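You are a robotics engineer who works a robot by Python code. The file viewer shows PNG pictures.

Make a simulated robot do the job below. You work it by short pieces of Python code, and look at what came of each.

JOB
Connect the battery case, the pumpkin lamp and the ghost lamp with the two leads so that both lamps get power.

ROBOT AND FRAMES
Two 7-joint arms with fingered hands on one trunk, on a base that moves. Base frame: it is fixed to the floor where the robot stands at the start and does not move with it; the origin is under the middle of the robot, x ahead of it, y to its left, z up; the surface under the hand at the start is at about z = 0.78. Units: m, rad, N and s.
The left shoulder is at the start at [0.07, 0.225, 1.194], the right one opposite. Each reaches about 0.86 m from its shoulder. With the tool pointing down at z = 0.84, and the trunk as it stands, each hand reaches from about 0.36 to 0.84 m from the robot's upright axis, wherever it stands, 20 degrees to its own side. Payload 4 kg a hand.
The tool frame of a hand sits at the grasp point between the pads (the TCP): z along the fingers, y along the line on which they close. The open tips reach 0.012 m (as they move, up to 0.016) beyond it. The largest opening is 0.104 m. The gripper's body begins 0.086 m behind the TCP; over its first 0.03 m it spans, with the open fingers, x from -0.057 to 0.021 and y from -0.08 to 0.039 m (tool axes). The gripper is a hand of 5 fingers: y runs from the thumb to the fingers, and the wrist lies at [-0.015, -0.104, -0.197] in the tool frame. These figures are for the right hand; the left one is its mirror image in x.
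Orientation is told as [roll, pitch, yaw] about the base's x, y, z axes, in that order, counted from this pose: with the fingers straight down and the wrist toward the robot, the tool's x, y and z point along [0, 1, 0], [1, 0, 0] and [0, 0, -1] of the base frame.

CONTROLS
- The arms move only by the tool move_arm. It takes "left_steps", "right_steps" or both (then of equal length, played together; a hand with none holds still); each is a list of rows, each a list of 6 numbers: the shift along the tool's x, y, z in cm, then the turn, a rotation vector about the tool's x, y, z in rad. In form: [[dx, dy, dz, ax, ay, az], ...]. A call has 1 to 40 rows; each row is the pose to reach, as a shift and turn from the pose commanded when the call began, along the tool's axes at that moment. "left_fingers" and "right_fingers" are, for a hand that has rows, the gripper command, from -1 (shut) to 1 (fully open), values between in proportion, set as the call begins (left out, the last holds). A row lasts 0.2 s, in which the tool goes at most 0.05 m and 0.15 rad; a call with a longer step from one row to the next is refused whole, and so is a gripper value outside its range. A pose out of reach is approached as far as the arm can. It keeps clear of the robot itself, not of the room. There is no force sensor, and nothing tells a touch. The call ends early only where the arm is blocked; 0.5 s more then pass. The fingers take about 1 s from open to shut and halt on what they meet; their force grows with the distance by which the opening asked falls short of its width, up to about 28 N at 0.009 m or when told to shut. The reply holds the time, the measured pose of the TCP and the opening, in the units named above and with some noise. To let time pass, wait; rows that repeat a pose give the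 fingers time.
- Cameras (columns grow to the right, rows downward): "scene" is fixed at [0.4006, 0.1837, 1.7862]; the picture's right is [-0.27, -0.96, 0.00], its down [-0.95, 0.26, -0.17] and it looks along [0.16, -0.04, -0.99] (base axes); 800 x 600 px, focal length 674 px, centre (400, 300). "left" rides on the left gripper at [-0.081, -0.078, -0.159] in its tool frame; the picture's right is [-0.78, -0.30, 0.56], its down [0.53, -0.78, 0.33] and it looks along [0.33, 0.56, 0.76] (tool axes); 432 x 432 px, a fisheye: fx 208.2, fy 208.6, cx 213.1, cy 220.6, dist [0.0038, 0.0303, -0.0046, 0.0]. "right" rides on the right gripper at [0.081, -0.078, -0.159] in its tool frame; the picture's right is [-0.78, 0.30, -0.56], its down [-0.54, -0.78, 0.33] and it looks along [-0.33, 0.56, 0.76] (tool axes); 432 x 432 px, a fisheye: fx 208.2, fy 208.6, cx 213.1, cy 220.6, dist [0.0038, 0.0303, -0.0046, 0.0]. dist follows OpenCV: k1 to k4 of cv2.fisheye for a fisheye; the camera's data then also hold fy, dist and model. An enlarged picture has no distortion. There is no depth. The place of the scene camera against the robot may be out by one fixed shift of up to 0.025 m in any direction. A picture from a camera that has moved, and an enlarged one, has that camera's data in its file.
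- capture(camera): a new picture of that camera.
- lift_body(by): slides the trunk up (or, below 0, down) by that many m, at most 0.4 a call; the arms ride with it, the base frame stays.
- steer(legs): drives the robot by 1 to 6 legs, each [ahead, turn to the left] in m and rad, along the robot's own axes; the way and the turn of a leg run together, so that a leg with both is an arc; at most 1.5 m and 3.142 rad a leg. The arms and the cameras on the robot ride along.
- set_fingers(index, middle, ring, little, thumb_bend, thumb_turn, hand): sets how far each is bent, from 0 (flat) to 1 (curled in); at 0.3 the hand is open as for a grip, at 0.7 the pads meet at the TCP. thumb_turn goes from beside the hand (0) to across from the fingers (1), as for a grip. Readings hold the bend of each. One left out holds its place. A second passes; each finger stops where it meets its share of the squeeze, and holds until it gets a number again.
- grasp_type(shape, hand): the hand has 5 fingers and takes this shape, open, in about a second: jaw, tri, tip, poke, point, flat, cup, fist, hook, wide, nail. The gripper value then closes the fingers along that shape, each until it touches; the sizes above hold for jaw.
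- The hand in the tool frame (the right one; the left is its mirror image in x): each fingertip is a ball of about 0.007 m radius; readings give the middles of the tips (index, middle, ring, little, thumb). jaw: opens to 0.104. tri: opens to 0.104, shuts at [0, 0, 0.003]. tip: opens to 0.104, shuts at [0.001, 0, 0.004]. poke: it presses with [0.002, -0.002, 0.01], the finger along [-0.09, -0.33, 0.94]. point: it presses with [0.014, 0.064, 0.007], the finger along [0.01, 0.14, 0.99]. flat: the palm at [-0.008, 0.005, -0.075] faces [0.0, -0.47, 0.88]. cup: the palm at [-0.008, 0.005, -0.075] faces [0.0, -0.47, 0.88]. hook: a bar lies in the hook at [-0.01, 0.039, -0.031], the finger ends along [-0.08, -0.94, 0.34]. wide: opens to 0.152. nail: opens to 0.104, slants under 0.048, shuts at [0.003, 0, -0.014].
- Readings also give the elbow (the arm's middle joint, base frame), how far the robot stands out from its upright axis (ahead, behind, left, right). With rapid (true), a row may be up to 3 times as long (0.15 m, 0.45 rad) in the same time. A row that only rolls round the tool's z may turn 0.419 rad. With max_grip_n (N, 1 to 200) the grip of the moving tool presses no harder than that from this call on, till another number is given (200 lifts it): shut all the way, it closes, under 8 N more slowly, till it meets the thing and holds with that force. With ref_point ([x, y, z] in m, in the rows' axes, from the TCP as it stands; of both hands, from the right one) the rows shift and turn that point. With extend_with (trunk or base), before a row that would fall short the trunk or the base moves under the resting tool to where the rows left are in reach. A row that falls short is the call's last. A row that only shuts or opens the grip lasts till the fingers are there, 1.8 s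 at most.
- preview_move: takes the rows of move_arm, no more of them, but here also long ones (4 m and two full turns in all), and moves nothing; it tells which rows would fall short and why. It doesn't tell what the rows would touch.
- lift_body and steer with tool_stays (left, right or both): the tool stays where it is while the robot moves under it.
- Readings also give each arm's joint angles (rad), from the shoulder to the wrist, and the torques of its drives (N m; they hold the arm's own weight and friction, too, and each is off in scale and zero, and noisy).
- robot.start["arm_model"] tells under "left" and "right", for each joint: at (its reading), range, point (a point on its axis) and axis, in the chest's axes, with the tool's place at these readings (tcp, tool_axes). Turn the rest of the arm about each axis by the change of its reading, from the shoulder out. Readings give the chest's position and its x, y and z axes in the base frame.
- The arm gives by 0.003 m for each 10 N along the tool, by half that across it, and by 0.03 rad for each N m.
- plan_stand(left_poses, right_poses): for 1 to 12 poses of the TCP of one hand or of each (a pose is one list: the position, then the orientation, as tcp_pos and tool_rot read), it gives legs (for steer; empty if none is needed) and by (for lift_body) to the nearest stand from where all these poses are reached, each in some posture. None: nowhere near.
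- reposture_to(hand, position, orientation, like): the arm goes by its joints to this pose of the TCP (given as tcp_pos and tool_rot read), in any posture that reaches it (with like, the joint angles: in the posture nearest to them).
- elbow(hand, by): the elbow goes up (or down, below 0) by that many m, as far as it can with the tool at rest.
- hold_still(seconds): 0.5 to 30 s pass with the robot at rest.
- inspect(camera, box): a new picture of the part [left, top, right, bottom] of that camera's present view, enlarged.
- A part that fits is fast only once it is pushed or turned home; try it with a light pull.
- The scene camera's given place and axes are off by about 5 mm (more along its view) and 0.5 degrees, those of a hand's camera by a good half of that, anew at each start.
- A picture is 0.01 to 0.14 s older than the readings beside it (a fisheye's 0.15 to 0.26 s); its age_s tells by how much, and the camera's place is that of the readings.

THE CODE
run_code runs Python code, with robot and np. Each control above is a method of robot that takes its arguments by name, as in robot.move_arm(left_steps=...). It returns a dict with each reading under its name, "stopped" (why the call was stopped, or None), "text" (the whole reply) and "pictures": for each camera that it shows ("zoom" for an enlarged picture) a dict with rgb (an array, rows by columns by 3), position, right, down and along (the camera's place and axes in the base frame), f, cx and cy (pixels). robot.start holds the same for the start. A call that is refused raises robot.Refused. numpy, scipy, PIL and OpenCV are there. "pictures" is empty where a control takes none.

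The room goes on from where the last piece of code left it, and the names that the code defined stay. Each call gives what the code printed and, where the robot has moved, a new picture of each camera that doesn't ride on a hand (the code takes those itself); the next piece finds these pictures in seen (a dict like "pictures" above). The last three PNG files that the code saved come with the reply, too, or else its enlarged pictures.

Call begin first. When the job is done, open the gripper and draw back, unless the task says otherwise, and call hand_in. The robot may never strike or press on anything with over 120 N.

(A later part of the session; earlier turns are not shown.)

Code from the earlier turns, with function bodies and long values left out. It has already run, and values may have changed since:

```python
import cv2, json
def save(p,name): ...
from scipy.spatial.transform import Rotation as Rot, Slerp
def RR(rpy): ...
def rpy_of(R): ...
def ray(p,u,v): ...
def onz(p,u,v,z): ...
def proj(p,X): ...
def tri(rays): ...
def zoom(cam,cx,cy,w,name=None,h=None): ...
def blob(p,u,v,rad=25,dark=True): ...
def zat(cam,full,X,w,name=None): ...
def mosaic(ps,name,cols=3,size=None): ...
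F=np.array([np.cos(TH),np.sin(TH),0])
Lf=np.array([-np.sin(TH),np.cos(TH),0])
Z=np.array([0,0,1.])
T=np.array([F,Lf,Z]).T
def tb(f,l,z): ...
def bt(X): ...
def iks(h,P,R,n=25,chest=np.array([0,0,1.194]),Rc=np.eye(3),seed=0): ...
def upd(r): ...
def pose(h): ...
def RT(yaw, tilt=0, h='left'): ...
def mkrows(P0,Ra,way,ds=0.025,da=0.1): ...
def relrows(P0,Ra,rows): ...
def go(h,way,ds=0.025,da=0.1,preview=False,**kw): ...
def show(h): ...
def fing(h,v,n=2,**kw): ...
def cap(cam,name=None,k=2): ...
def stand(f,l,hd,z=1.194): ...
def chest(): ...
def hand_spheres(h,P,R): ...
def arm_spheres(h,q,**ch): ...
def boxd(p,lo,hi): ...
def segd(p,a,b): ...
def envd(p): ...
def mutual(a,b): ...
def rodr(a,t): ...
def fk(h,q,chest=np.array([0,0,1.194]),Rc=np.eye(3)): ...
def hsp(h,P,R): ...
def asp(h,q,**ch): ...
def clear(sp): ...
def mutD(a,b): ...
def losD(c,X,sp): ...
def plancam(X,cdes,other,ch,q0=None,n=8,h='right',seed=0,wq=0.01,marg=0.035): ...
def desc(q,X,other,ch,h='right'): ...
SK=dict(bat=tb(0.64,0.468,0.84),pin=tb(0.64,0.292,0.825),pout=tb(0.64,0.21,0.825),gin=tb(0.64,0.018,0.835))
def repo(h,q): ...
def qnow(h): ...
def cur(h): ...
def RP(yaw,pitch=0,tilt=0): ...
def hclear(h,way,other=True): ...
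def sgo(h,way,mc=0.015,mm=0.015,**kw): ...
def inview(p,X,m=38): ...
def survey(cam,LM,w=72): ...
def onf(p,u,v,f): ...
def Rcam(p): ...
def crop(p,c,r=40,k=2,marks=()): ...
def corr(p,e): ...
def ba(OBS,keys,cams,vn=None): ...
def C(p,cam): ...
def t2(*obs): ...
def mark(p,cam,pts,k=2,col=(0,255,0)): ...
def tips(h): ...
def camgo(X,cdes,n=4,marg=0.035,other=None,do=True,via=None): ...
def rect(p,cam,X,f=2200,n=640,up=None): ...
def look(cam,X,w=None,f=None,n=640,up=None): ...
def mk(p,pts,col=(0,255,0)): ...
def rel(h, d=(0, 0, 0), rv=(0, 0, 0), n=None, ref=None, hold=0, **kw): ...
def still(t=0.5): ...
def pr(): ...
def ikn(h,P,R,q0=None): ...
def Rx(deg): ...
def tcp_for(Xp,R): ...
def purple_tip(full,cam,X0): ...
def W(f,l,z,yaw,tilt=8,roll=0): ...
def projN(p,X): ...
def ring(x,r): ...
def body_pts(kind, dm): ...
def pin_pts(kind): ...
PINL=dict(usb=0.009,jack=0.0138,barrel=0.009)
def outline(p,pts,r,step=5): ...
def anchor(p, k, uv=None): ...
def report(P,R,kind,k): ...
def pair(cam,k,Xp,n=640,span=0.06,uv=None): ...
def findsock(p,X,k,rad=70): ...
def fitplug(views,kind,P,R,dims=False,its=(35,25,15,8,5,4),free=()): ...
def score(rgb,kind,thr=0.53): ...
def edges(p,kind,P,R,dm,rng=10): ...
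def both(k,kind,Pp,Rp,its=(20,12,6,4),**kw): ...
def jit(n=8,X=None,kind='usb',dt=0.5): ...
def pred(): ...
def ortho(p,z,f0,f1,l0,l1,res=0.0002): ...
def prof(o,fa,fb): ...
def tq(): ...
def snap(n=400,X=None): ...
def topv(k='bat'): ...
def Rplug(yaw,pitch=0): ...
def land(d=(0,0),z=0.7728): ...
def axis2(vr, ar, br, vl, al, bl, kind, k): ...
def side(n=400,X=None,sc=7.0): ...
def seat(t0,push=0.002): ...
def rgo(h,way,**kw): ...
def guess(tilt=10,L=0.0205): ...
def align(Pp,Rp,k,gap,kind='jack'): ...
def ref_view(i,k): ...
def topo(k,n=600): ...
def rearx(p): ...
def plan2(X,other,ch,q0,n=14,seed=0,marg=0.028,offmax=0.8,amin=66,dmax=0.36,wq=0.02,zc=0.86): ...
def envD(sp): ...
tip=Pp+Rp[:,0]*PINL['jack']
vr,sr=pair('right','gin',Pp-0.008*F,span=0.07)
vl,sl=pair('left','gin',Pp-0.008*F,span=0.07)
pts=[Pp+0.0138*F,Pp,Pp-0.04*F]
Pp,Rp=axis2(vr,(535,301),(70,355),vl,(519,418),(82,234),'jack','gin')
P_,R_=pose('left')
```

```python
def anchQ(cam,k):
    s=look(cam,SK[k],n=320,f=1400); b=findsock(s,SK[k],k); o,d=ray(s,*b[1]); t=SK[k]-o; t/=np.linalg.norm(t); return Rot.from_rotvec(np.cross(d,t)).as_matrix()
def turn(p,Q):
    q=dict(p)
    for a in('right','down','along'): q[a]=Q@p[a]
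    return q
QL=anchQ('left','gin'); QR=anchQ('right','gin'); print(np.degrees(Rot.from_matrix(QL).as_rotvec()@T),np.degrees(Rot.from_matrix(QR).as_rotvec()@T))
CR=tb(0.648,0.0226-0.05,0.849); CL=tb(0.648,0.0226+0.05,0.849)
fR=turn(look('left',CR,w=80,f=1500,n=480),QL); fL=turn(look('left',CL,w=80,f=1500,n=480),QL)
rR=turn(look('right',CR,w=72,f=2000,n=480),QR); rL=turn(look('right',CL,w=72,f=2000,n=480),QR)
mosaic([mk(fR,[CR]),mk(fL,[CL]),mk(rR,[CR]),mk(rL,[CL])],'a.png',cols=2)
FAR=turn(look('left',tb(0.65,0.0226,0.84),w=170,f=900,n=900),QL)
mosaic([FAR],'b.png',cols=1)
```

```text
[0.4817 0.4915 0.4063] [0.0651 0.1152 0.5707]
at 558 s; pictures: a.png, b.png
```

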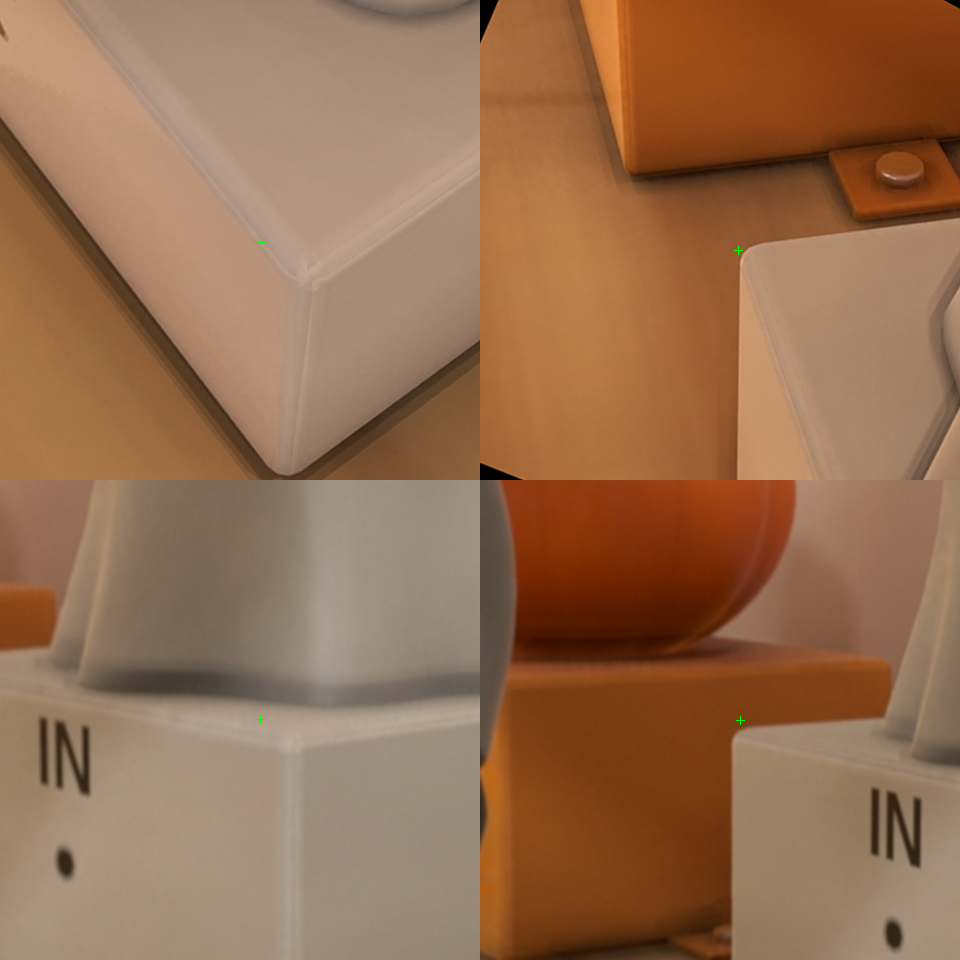

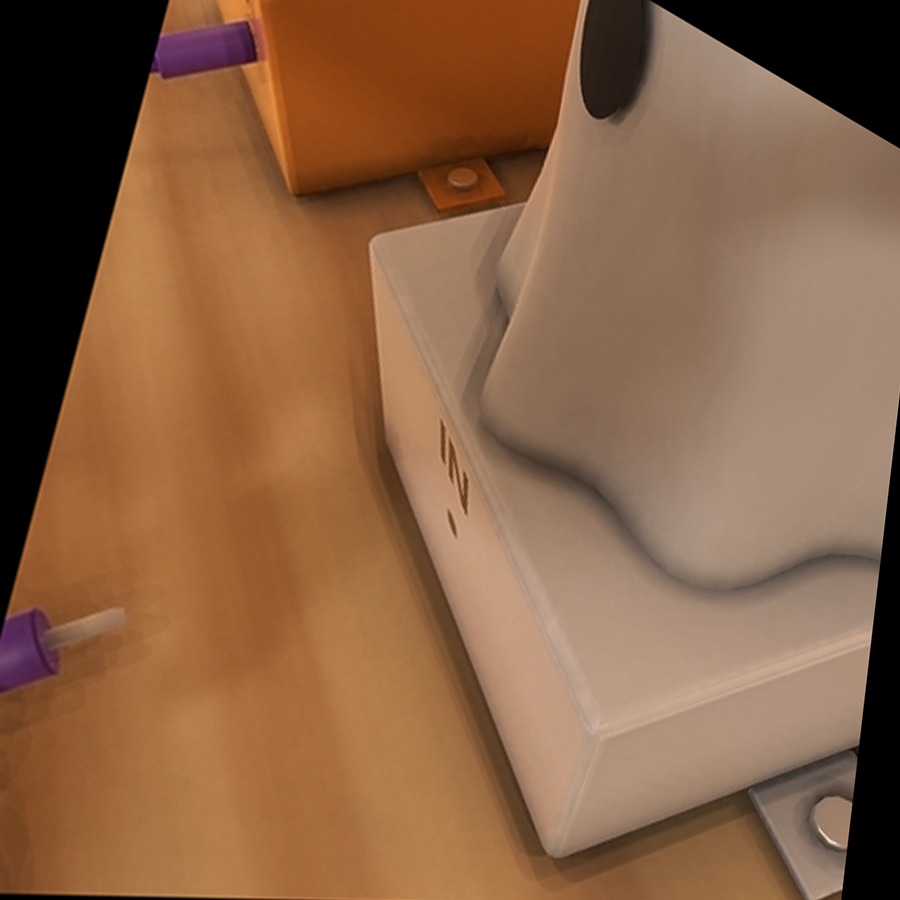

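```python
def tri1(p1,uv1,p2,uv2):
    o1,d1=ray(p1,*uv1); o2,d2=ray(p2,*uv2); t=np.linalg.lstsq(np.c_[d1,-d2],o2-o1,rcond=None)[0]; return o1+d1*t[0],np.linalg.norm(o1+d1*t[0]-o2-d2*t[1])
CR,e1=tri1(fR,(305,277),rR,(291,261)); CL,e2=tri1(fL,(266,250),rL,(256,253)); print(bt(CR),e1,bt(CL),e2,bt((CR+CL)/2))
tip=Pp+Rp[:,0]*0.0138
rel('left',(0,-0.001,0),rv=(0,0,np.radians(-1.5)),ref=tip,n=2); 
rel('left',(0.035,0,0),n=8); still(); show('left'); pr(); print(clear(cur('left')))
Pp=tb(0.648-0.0251-0.0138,0.0226,0.8194)
def nearviews(Pp):
    global vr,sr,vl,nR,nL
    vr,sr=pair('right','gin',Pp-0.008*F,span=0.07)
    vl=turn(look('left',Pp-0.008*F,n=640,f=np.linalg.norm(Pp-cap('left')['position'])*640/0.07,w=80),QL)
    nR=turn(look('left',CR,w=60,f=1500,n=320),QL); nL=turn(look('left',CL,w=60,f=1500,n=320),QL)
    pts=[Pp+0.0138*F,Pp,Pp-0.04*F,SK['gin']]
    mosaic([mk(vr,pts),mk(vl,pts)],'a.png',cols=2); mosaic([mk(nR,[CR]),mk(nL,[CL]),mk(sr,[SK['gin']])],'b.png',cols=3)
nearviews(Pp)
```

```text
[ 0.6498 -0.0312  0.8462] 0.00047661864434649586 [0.6498 0.0762 0.8458] 0.0006605645742583797 [0.6498 0.0225 0.846 ]
left tcp(table) [0.5847 0.0243 0.8083] rpy [-6.8 -6.1 91. ] gap 0.0062 q [1.185, -0.058, -1.719, 0.888, 0.873, -1.841, 2.649] elb [0.378 0.136 1.097]
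561.4 0.0062 [-0.005, 0.0079, -0.0141] [-0.004, -0.0125, -0.0144] [0.75, 1.0, 1.0, 1.0, 0.5, 1.0]
(0.026, 'table', 7)
right anchor mm 3.02 area 0.99
at 561 s; pictures: scene, a.png, b.png
```

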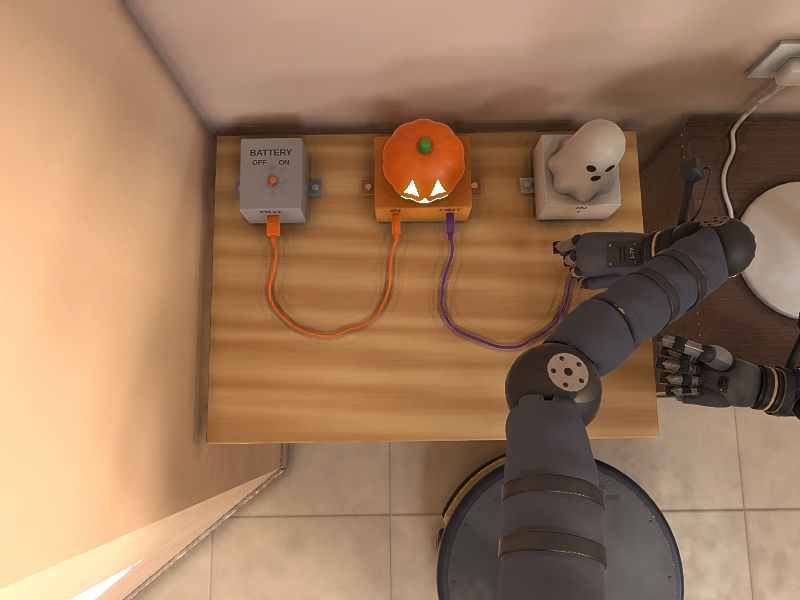

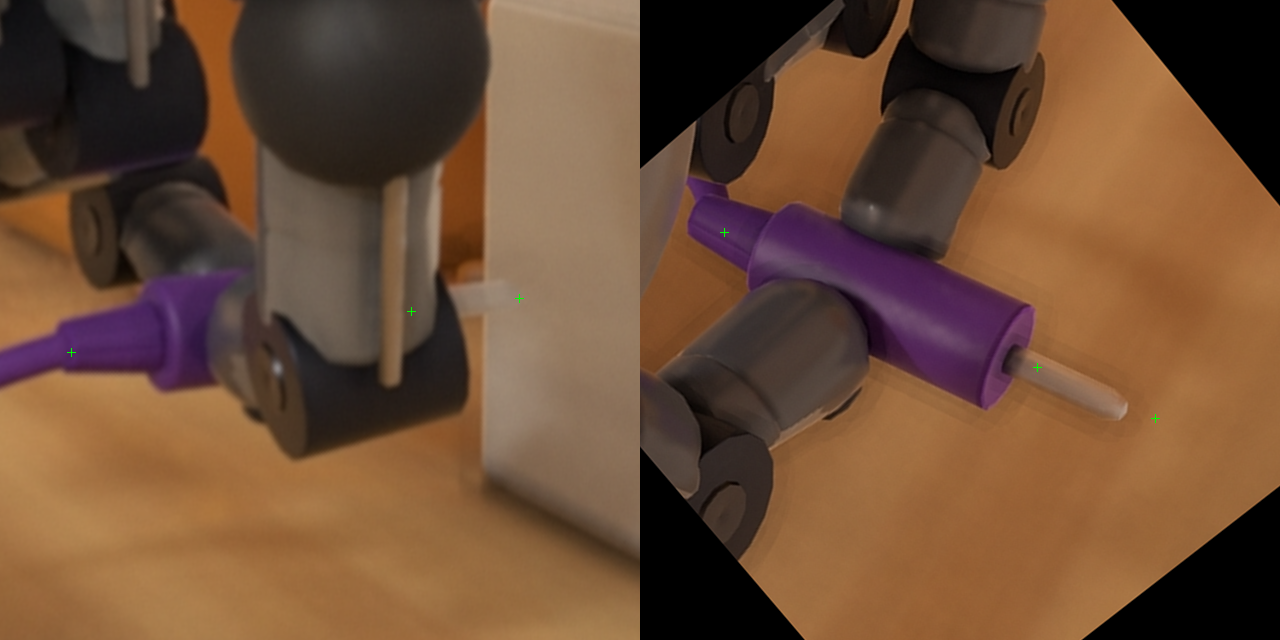

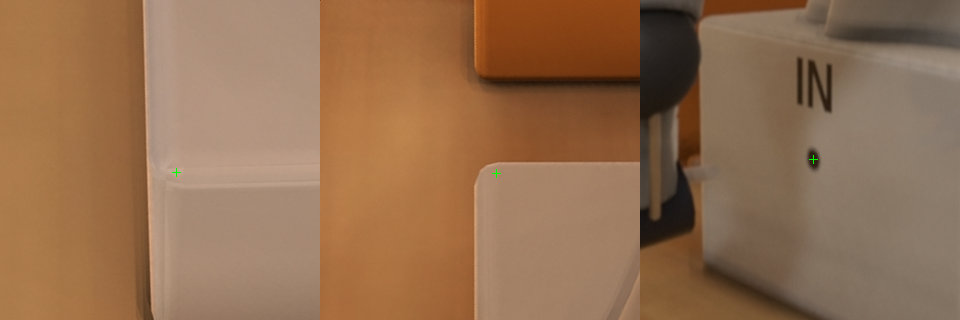

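```python
Pp,Rp=axis2(vr,(513,294),(62,346),vl,(488,411),(57,213),'jack','gin')
P_,R_=pose('left'); print('in tool',R_.T@(Pp-P_),R_.T@Rp[:,0])
def enh(im,lo=1,hi=99):
    a,b=np.percentile(im,[lo,hi]); return np.clip((im.astype(float)-a)/(b-a)*255,0,255).astype(np.uint8)
z1=turn(look('right',SK['gin']-0.015*F,n=700,f=0.3*700/0.05),QR)
line=[SK['gin']-k*0.005*F for k in range(0,7)]
z1e=dict(z1); z1e['rgb']=enh(z1['rgb'],20,99.5)
mosaic([z1e,mk(z1e,line)],'a.png',cols=2)
```

```text
along mismatch mm 1.22
tip - socket (f,l,z) mm [-27.23  -1.11   0.91] roll,pitch(down+),yaw [-0.  -0.3 -1.6]
in tool [-0.0236 -0.0015 -0.0094] [-0.993  -0.0447  0.1089]
at 561 s; pictures: a.png
```

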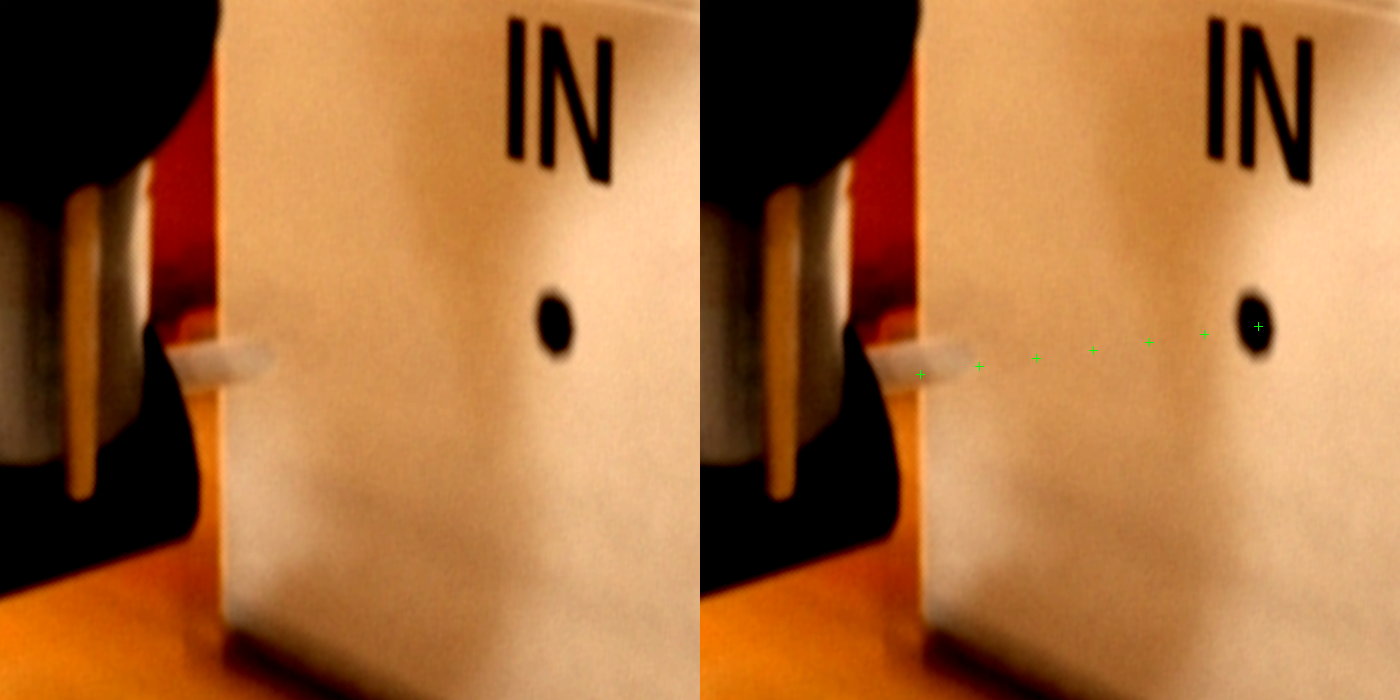

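```python
fing('left',-1,n=2,max_grip_n=17); still(); pr()
rel('left',(0.017,0.0008,-0.0008),n=5); still(); show('left'); pr(); print(clear(cur('left')))
Pp=tb(0.648-0.0095-0.0138,0.0226,0.8194)
nearviews(Pp)
def zview(name='c.png'):
    global z1
    z1=anchor(look('right',SK['gin']-0.012*F,n=700,f=0.3*700/0.04),'gin') if False else look('right',SK['gin']-0.010*F,n=700,f=0.3*700/0.04)
    z1=turn(z1,anchQ('right','gin'))
    line=[SK['gin']-k*0.005*F for k in range(0,5)]
    z1e=dict(z1); z1e['rgb']=enh(z1['rgb'],30,99.5)
    mosaic([z1,mk(z1e,line)],name,cols=2)
zview()
```

```text
562.5 0.0052 [-0.0041, 0.0077, -0.0145] [-0.0055, -0.0122, -0.0149] [0.75, 1.0, 1.0, 1.0, 0.5, 1.0]
left tcp(table) [0.6037 0.0251 0.8068] rpy [-6.8 -6.1 91. ] gap 0.0052 q [1.187, -0.105, -1.719, 0.759, 0.86, -1.792, 2.58] elb [0.377 0.116 1.099]
564.4 0.0052 [-0.0029, 0.0099, -0.0134] [-0.0036, -0.0114, -0.0146] [0.75, 1.0, 1.0, 1.0, 0.5, 1.0]
(0.015, 'gbox', 5)
right anchor mm 3.3 area 1.1
at 564 s; pictures: scene, a.png, b.png, c.png
```

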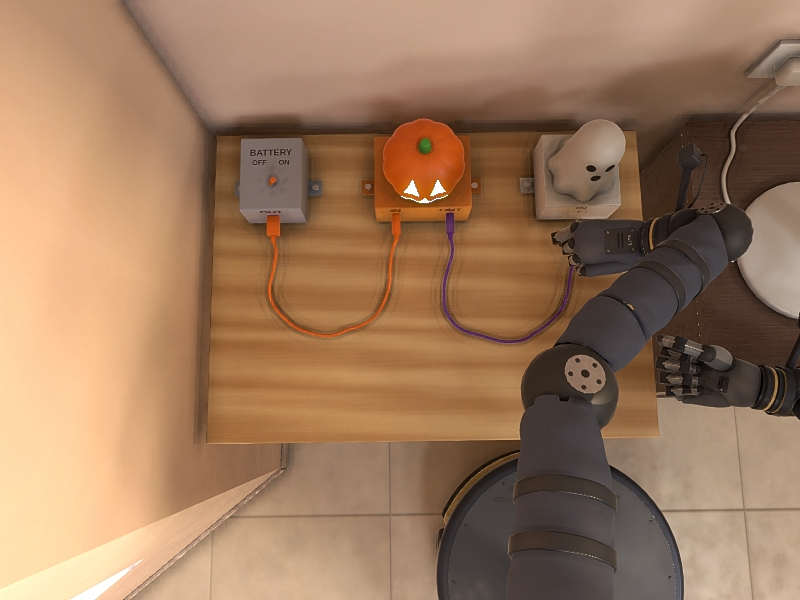

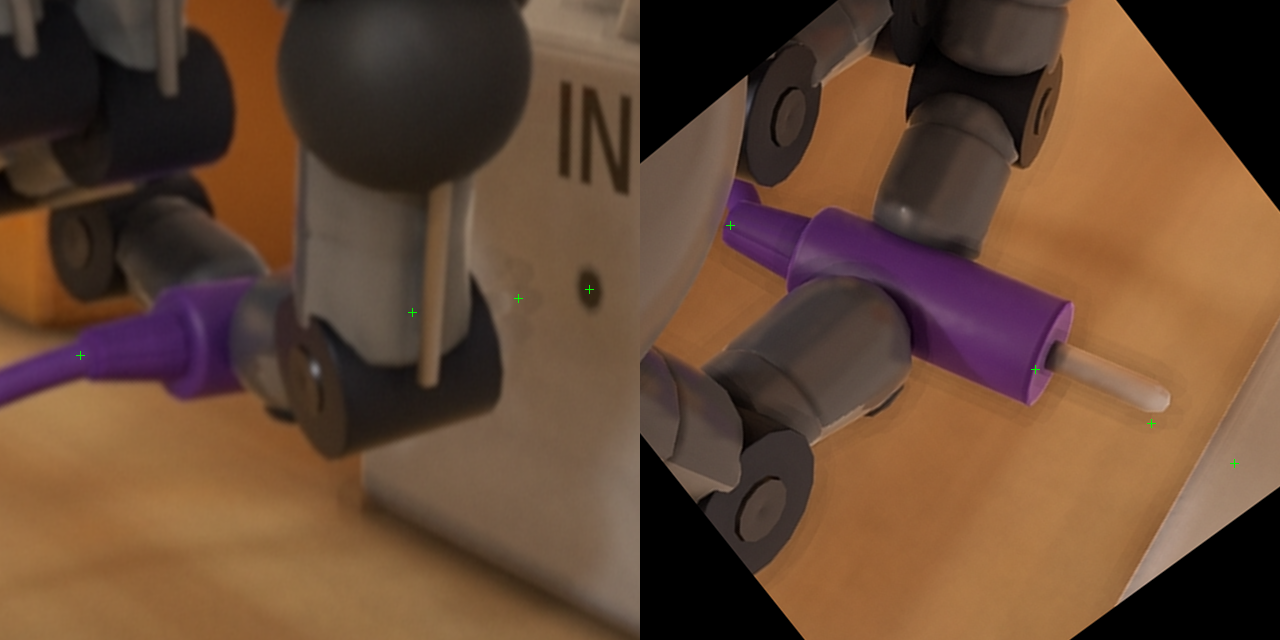

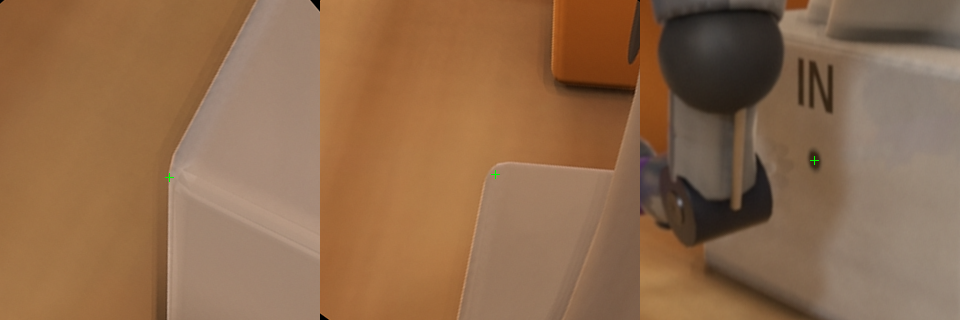

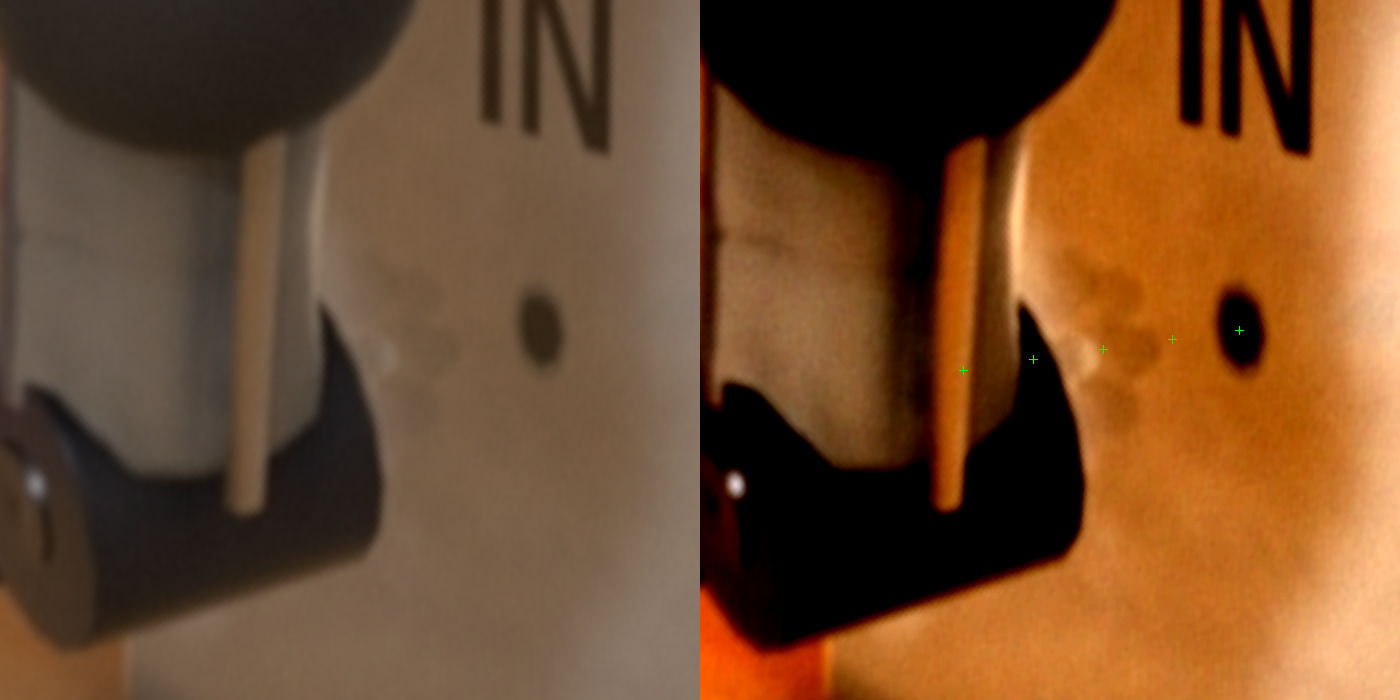

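```python
X_,e=tri1(vl,(530,403),z1,(398,354)); print(bt(X_-SK['gin'])*1000,e)
tp=proj(vr,ray(z1,398,354)[0]+ray(z1,398,354)[1]*0.31); print(tp)
Pp,Rp=axis2(vr,tp,(88,354),vl,(530,403),(93,218),'jack','gin')
P_,R_=pose('left'); print('in tool',R_.T@(Pp-P_),R_.T@Rp[:,0])
```

```text
[-9.0545  3.7466 -0.6273] 0.0010352415454024642
[511.7209 301.1247]
along mismatch mm 1.6
tip - socket (f,l,z) mm [-8.42  4.31 -1.45] roll,pitch(down+),yaw [-0.   1.2  3.1]
in tool [-0.0234  0.0019 -0.0085] [-0.9891  0.0355  0.1428]
at 564 s; pictures: none, as the robot has not moved
```

```python
tip=Pp+Rp[:,0]*0.0138
rel('left',(0.0,-0.0033,0.0008),rv=(0,np.radians(-0.7),np.radians(-1.5)),ref=tip,n=4); still(1.0); show('left'); pr()
Pp=tb(0.648-0.0085-0.0138,0.0226,0.8194)
nearviews(Pp); zview()
```

```text
left tcp(table) [0.6026 0.0233 0.8072] rpy [-7.2 -6.  89.5] gap 0.0052 q [1.173, -0.093, -1.686, 0.792, 0.808, -1.803, 2.569] elb [0.375 0.127 1.094]
566.5 0.0052 [-0.0086, 0.0078, -0.0126] [-0.0011, -0.0121, -0.0156] [0.75, 1.0, 1.0, 1.0, 0.5, 1.0]
right anchor mm 3.24 area 1.07
at 567 s; pictures: scene, a.png, b.png, c.png
```

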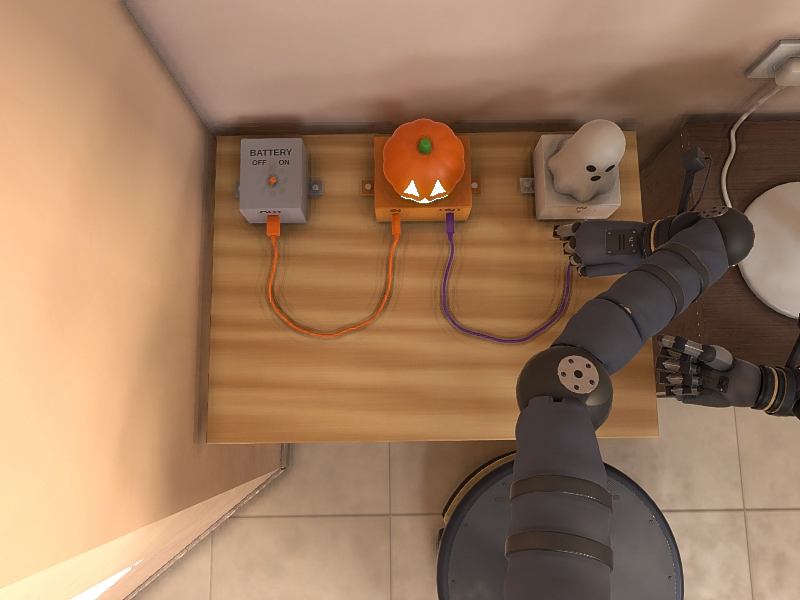

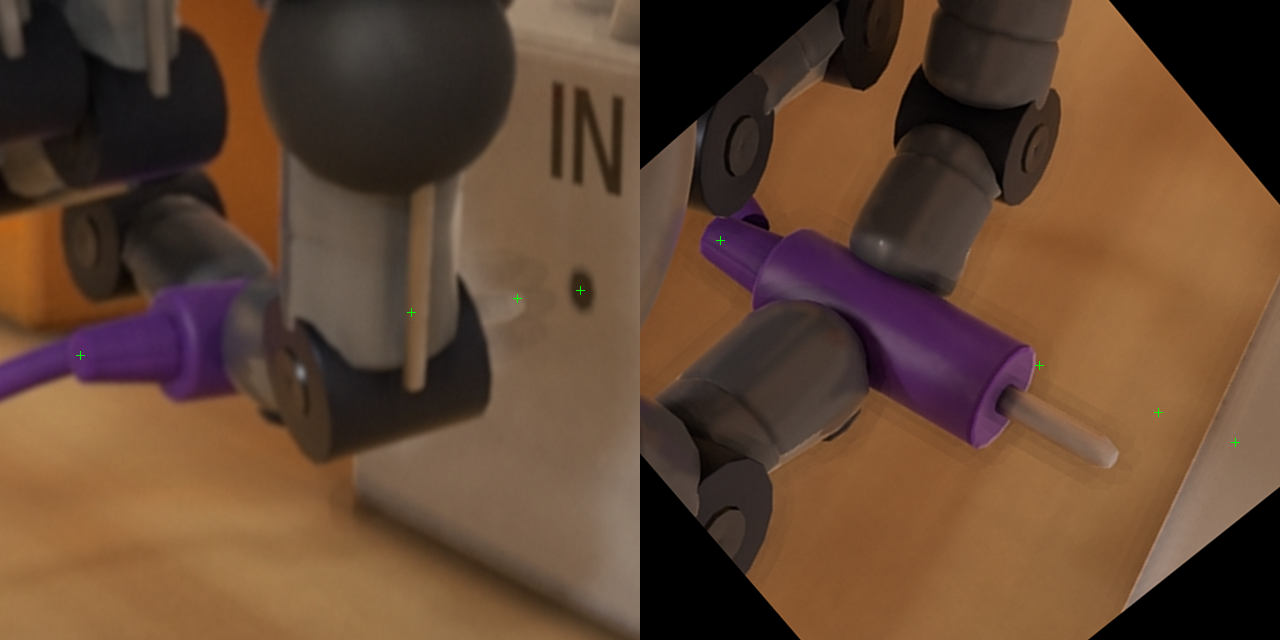

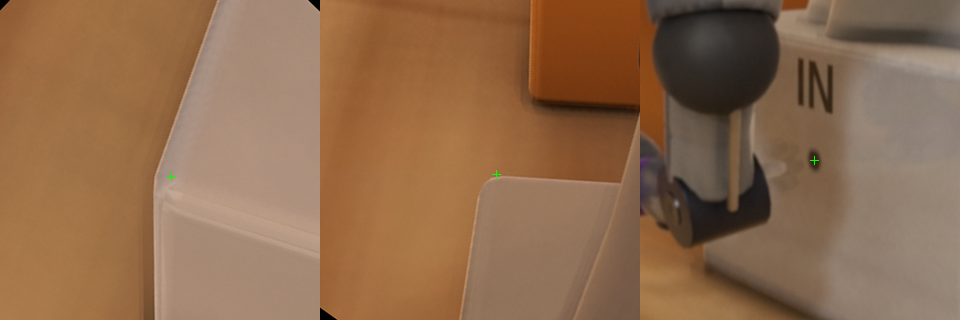

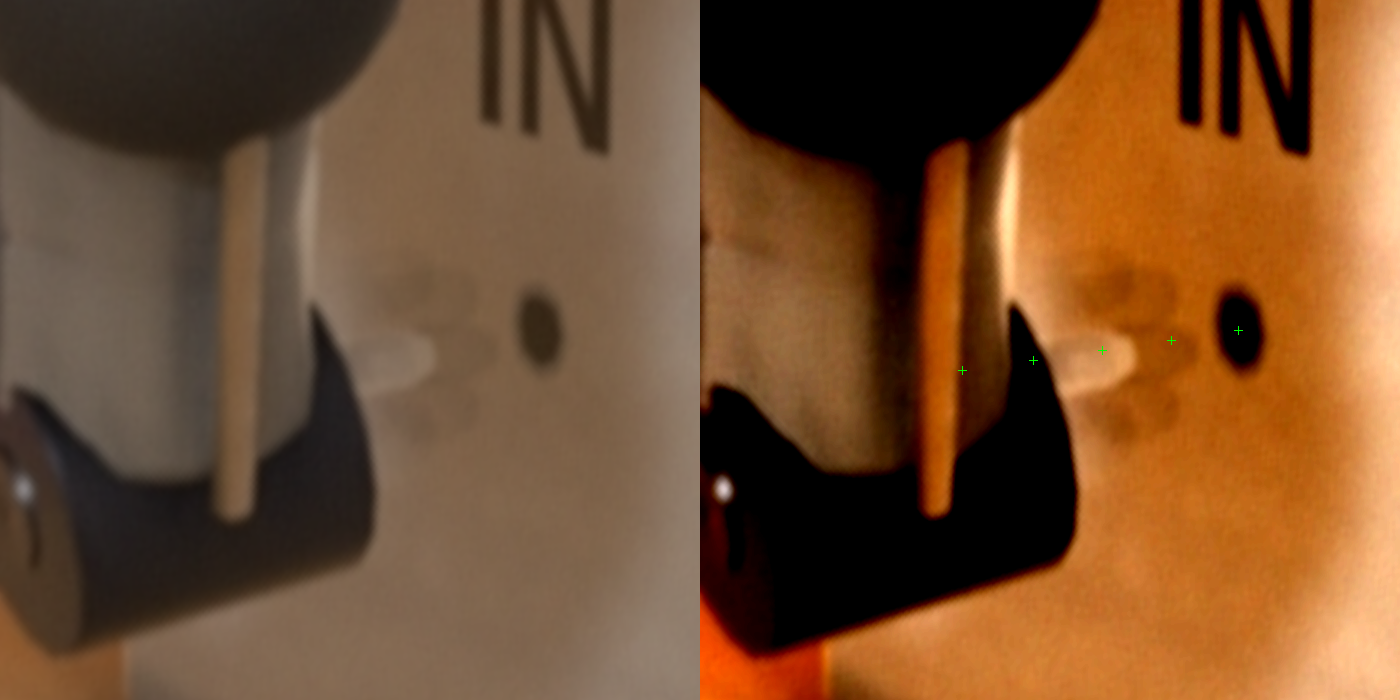

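```python
def pinview(n=320):
    P_,R_=pose('left'); X=P_+R_@np.array([-0.022,-0.001,-0.0095])
    return look('left',X,n=n,f=0.19*n/0.06,w=72)
L_=[]
for k in range(8):
    still(0.5); pr(); L_.append(pinview())
mosaic(L_,'a.png',cols=4)
```

```text
567.0 0.0051 [-0.006, 0.0077, -0.0133] [-0.0026, -0.0123, -0.0152] [0.75, 1.0, 1.0, 1.0, 0.5, 1.0]
567.6 0.0052 [-0.006, 0.0077, -0.0133] [-0.0026, -0.0123, -0.0152] [0.75, 1.0, 1.0, 1.0, 0.5, 1.0]
568.1 0.0052 [-0.0065, 0.0093, -0.0129] [-0.0029, -0.0123, -0.0149] [0.75, 1.0, 1.0, 1.0, 0.5, 1.0]
568.6 0.0052 [-0.006, 0.0083, -0.0122] [-0.0039, -0.012, -0.0156] [0.75, 1.0, 1.0, 1.0, 0.5, 1.0]
569.2 0.0052 [-0.006, 0.0083, -0.0122] [-0.0039, -0.012, -0.0156] [0.75, 1.0, 1.0, 1.0, 0.5, 1.0]
569.7 0.0052 [-0.006, 0.0083, -0.0122] [-0.0039, -0.012, -0.0156] [0.75, 1.0, 1.0, 1.0, 0.5, 1.0]
570.2 0.0052 [-0.006, 0.0083, -0.0122] [-0.0057, -0.0112, -0.0152] [0.75, 1.0, 1.0, 1.0, 0.5, 1.0]
570.7 0.0052 [-0.006, 0.0083, -0.0122] [-0.0057, -0.0112, -0.0152] [0.75, 1.0, 1.0, 1.0, 0.5, 1.0]
at 571 s; pictures: scene, a.png
```

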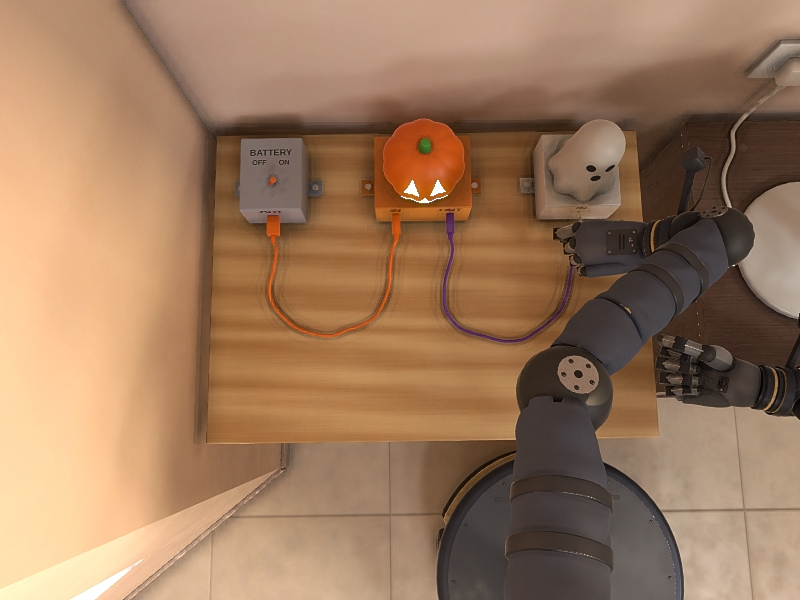

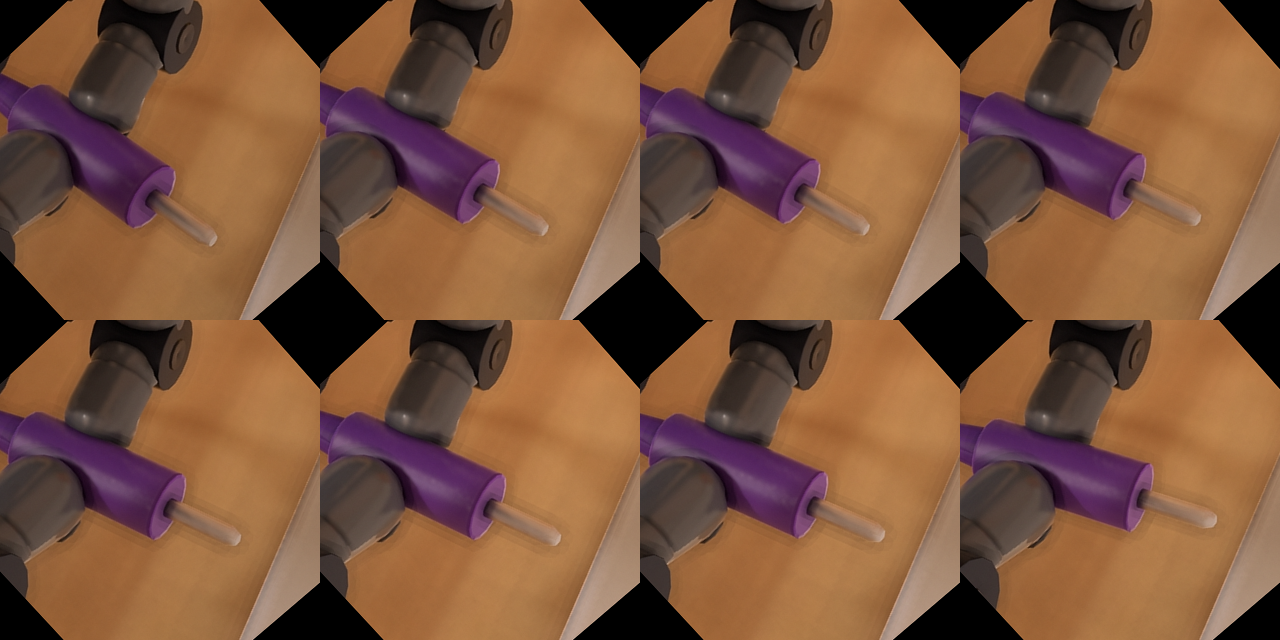

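```python
fing('left',-1,n=2,max_grip_n=11); L_=[]
for k in range(8):
    still(0.7); pr(); L_.append(pinview())
mosaic(L_,'a.png',cols=4)
```

```text
572.2 0.0054 [-0.0054, 0.009, -0.0135] [-0.0061, -0.0132, -0.0153] [0.75, 1.0, 1.0, 1.0, 0.5, 1.0]
572.9 0.0054 [-0.0054, 0.009, -0.0135] [-0.0061, -0.0132, -0.0153] [0.75, 1.0, 1.0, 1.0, 0.5, 1.0]
573.6 0.0053 [-0.0042, 0.0081, -0.0141] [-0.0047, -0.0131, -0.0148] [0.75, 1.0, 1.0, 1.0, 0.5, 1.0]
574.3 0.0053 [-0.0042, 0.0081, -0.0141] [-0.0047, -0.0131, -0.0148] [0.75, 1.0, 1.0, 1.0, 0.5, 1.0]
575.0 0.0053 [-0.0042, 0.0081, -0.0141] [-0.0047, -0.0131, -0.0148] [0.75, 1.0, 1.0, 1.0, 0.5, 1.0]
575.7 0.0053 [-0.0042, 0.0081, -0.0141] [-0.0047, -0.0131, -0.0148] [0.75, 1.0, 1.0, 1.0, 0.5, 1.0]
576.4 0.0054 [-0.0041, 0.0091, -0.0144] [-0.0035, -0.0131, -0.015] [0.75, 1.0, 1.0, 1.0, 0.5, 1.0]
577.1 0.0054 [-0.0041, 0.0091, -0.0144] [-0.0035, -0.0131, -0.015] [0.75, 1.0, 1.0, 1.0, 0.5, 1.0]
at 577 s; pictures: scene, a.png
```

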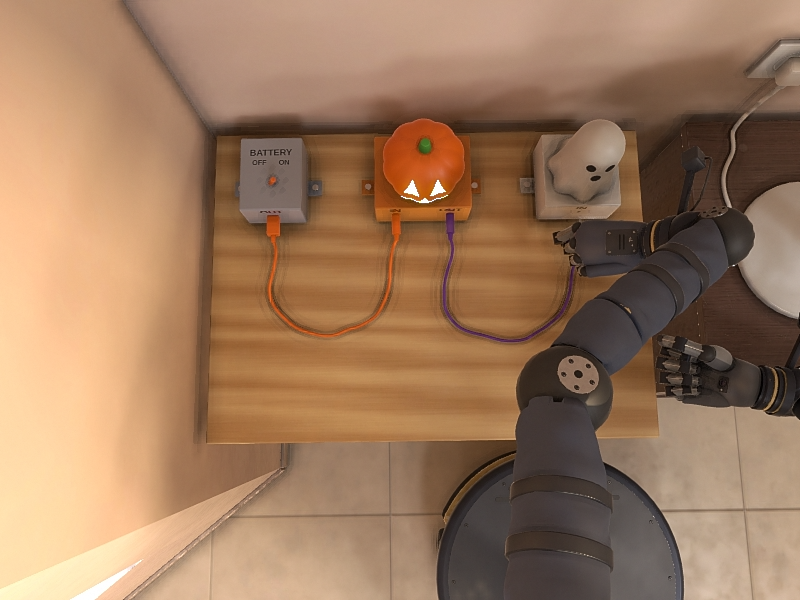

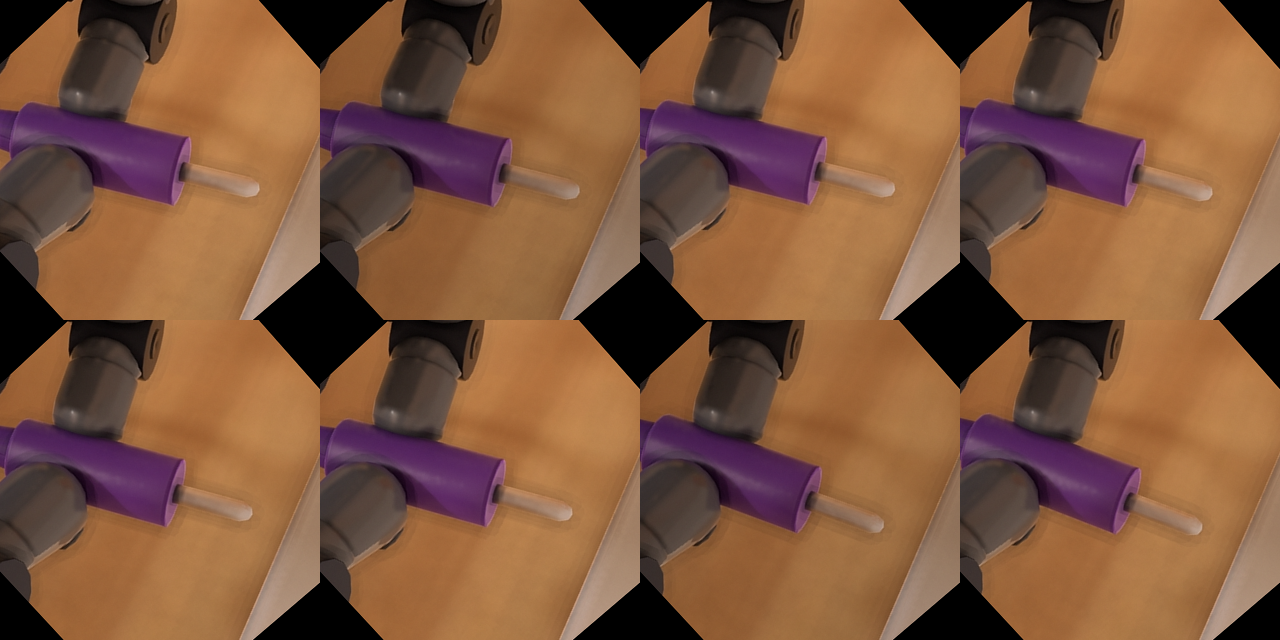

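```python
def sat(im):
    im=im.astype(np.float32); return (im.max(-1)-im.min(-1))/(im.max(-1)+1e-6)
def ledge(p):
    im,fs,ls=ortho(p,0.846,0.6525,0.6575,0.070,0.085,res=0.0001); s=sat(im).mean(0)
    a,b=np.median(s[:25]),np.median(s[-25:]); k=np.where(s<(a+b)/2)[0][0]
    return ls[k-1]+(ls[k]-ls[k-1])*(s[k-1]-(a+b)/2)/(s[k-1]-s[k]),a-b
LREF=ledge(fL)[0]; print(ledge(fL),ledge(FAR))
def meas(z=0.8194,img=False):
    p=turn(look('left',tb(0.63,0.042,0.83),w=132,f=1300,n=960),QL)
    le,con=ledge(p); o=p['position']
    d1=tb(0.655,le,0.846)-o; d2=tb(0.655,LREF,0.846)-o
    an=lambda d: np.arctan2(d@Z,d@Lf)
    p=turn(p,Rot.from_rotvec(F*(an(d2)-an(d1))).as_matrix())
    im,fs,ls=ortho(p,z,0.575,0.650,0.0026,0.0426,res=0.0001)
    f32=im.astype(np.float32); pur=(f32[...,2]>f32[...,1]*1.25)&(f32[...,0]>f32[...,1]*1.1)&(f32[...,2]>35)
    pur=cv2.morphologyEx(pur.astype(np.uint8),cv2.MORPH_OPEN,np.ones((5,5),np.uint8))>0
    wd=pur.sum(1); i0=np.where(wd>60)[0][0]; ff=fs[i0]
    S=cv2.GaussianBlur(sat(im),(0,0),1.5); pin=(S<0.50)&~pur
    rows=[]; 
    for i in range(i0-95,i0-30):
        if i<0: continue
        j=np.where(pin[i])[0]
        if 22<len(j)<55 and j[-1]-j[0]<58: rows.append((fs[i],(ls[j[0]]+ls[j[-1]])/2))
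    back=[]
    for i in range(i0+325,min(i0+385,len(fs))):
        j=np.where(pur[i])[0]
        if 45<len(j)<105: back.append((fs[i],(ls[j[0]]+ls[j[-1]])/2))
    A=np.mean(rows,0) if rows else None; B=np.mean(back,0) if back else None
    out=dict(edge=(le-LREF)*1000,con=con,front=ff,n=(len(rows),len(back)))
    if A is not None and B is not None:
        sl=(A[1]-B[1])/(A[0]-B[0]); out['yaw']=np.degrees(np.arctan(sl)); out['tip']=(A[1]+sl*(ff-0.001+0.0138-A[0])-0.0226)*1000; out['gap']=(0.648-(ff-0.001+0.0138))*1000
    v=im.copy(); v[:,200]=(0,255,0)
    for f_,l_ in rows+back: v[int(round((fs[0]-f_)/1e-4)),int(round((ls[0]-l_)/1e-4))]=(255,255,0)
    out['im']=v
    return out
def pm(m): print({k:(round(float(v),2) if np.isscalar(v) else v) for k,v in m.items() if k not in('im','front')})
L_=[]
for k in range(8):
    still(0.7); m=meas(); pm(m); pr(); L_.append(m['im'])
mosaic(L_,'a.png',cols=4)
```

```text
(np.float64(0.07703372956159567), np.float32(0.2765483)) (np.float64(0.07731468643931928), np.float32(0.27517286))
{'edge': -1.11, 'con': 0.26, 'n': (65, 60), 'yaw': -1.33, 'tip': -3.25, 'gap': 11.0}
577.8 0.0054 [-0.0041, 0.0091, -0.0144] [-0.0035, -0.0131, -0.015] [0.75, 1.0, 1.0, 1.0, 0.5, 1.0]
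{'edge': -1.12, 'con': 0.26, 'n': (65, 60), 'yaw': -1.31, 'tip': -3.23, 'gap': 11.0}
578.5 0.0054 [-0.0041, 0.0091, -0.0144] [-0.0035, -0.0131, -0.015] [0.75, 1.0, 1.0, 1.0, 0.5, 1.0]
{'edge': -1.1, 'con': 0.26, 'n': (65, 60), 'yaw': -1.35, 'tip': -3.26, 'gap': 11.0}
579.2 0.0054 [-0.0041, 0.0091, -0.0144] [-0.0035, -0.0131, -0.015] [0.75, 1.0, 1.0, 1.0, 0.5, 1.0]
{'edge': -1.12, 'con': 0.26, 'n': (65, 60), 'yaw': -1.34, 'tip': -3.25, 'gap': 11.0}
579.9 0.0054 [-0.0041, 0.0091, -0.0144] [-0.0035, -0.0131, -0.015] [0.75, 1.0, 1.0, 1.0, 0.5, 1.0]
{'edge': -1.11, 'con': 0.26, 'n': (65, 60), 'yaw': -1.34, 'tip': -3.25, 'gap': 11.0}
580.6 0.0054 [-0.0041, 0.0091, -0.0144] [-0.0035, -0.0131, -0.015] [0.75, 1.0, 1.0, 1.0, 0.5, 1.0]
{'edge': -1.11, 'con': 0.26, 'n': (65, 60), 'yaw': -1.37, 'tip': -3.28, 'gap': 11.0}
581.3 0.0054 [-0.0041, 0.0091, -0.0144] [-0.0035, -0.0131, -0.015] [0.75, 1.0, 1.0, 1.0, 0.5, 1.0]
{'edge': -1.11, 'con': 0.26, 'n': (65, 60), 'yaw': -1.39, 'tip': -3.29, 'gap': 11.0}
582.0 0.0054 [-0.0041, 0.0091, -0.0144] [-0.0035, -0.0131, -0.015] [0.75, 1.0, 1.0, 1.0, 0.5, 1.0]
{'edge': -1.11, 'con': 0.26, 'n': (65, 60), 'yaw': -1.39, 'tip': -3.29, 'gap': 11.0}
582.7 0.0054 [-0.0041, 0.0091, -0.0144] [-0.0035, -0.0131, -0.015] [0.75, 1.0, 1.0, 1.0, 0.5, 1.0]
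at 583 s; pictures: scene, a.png
```

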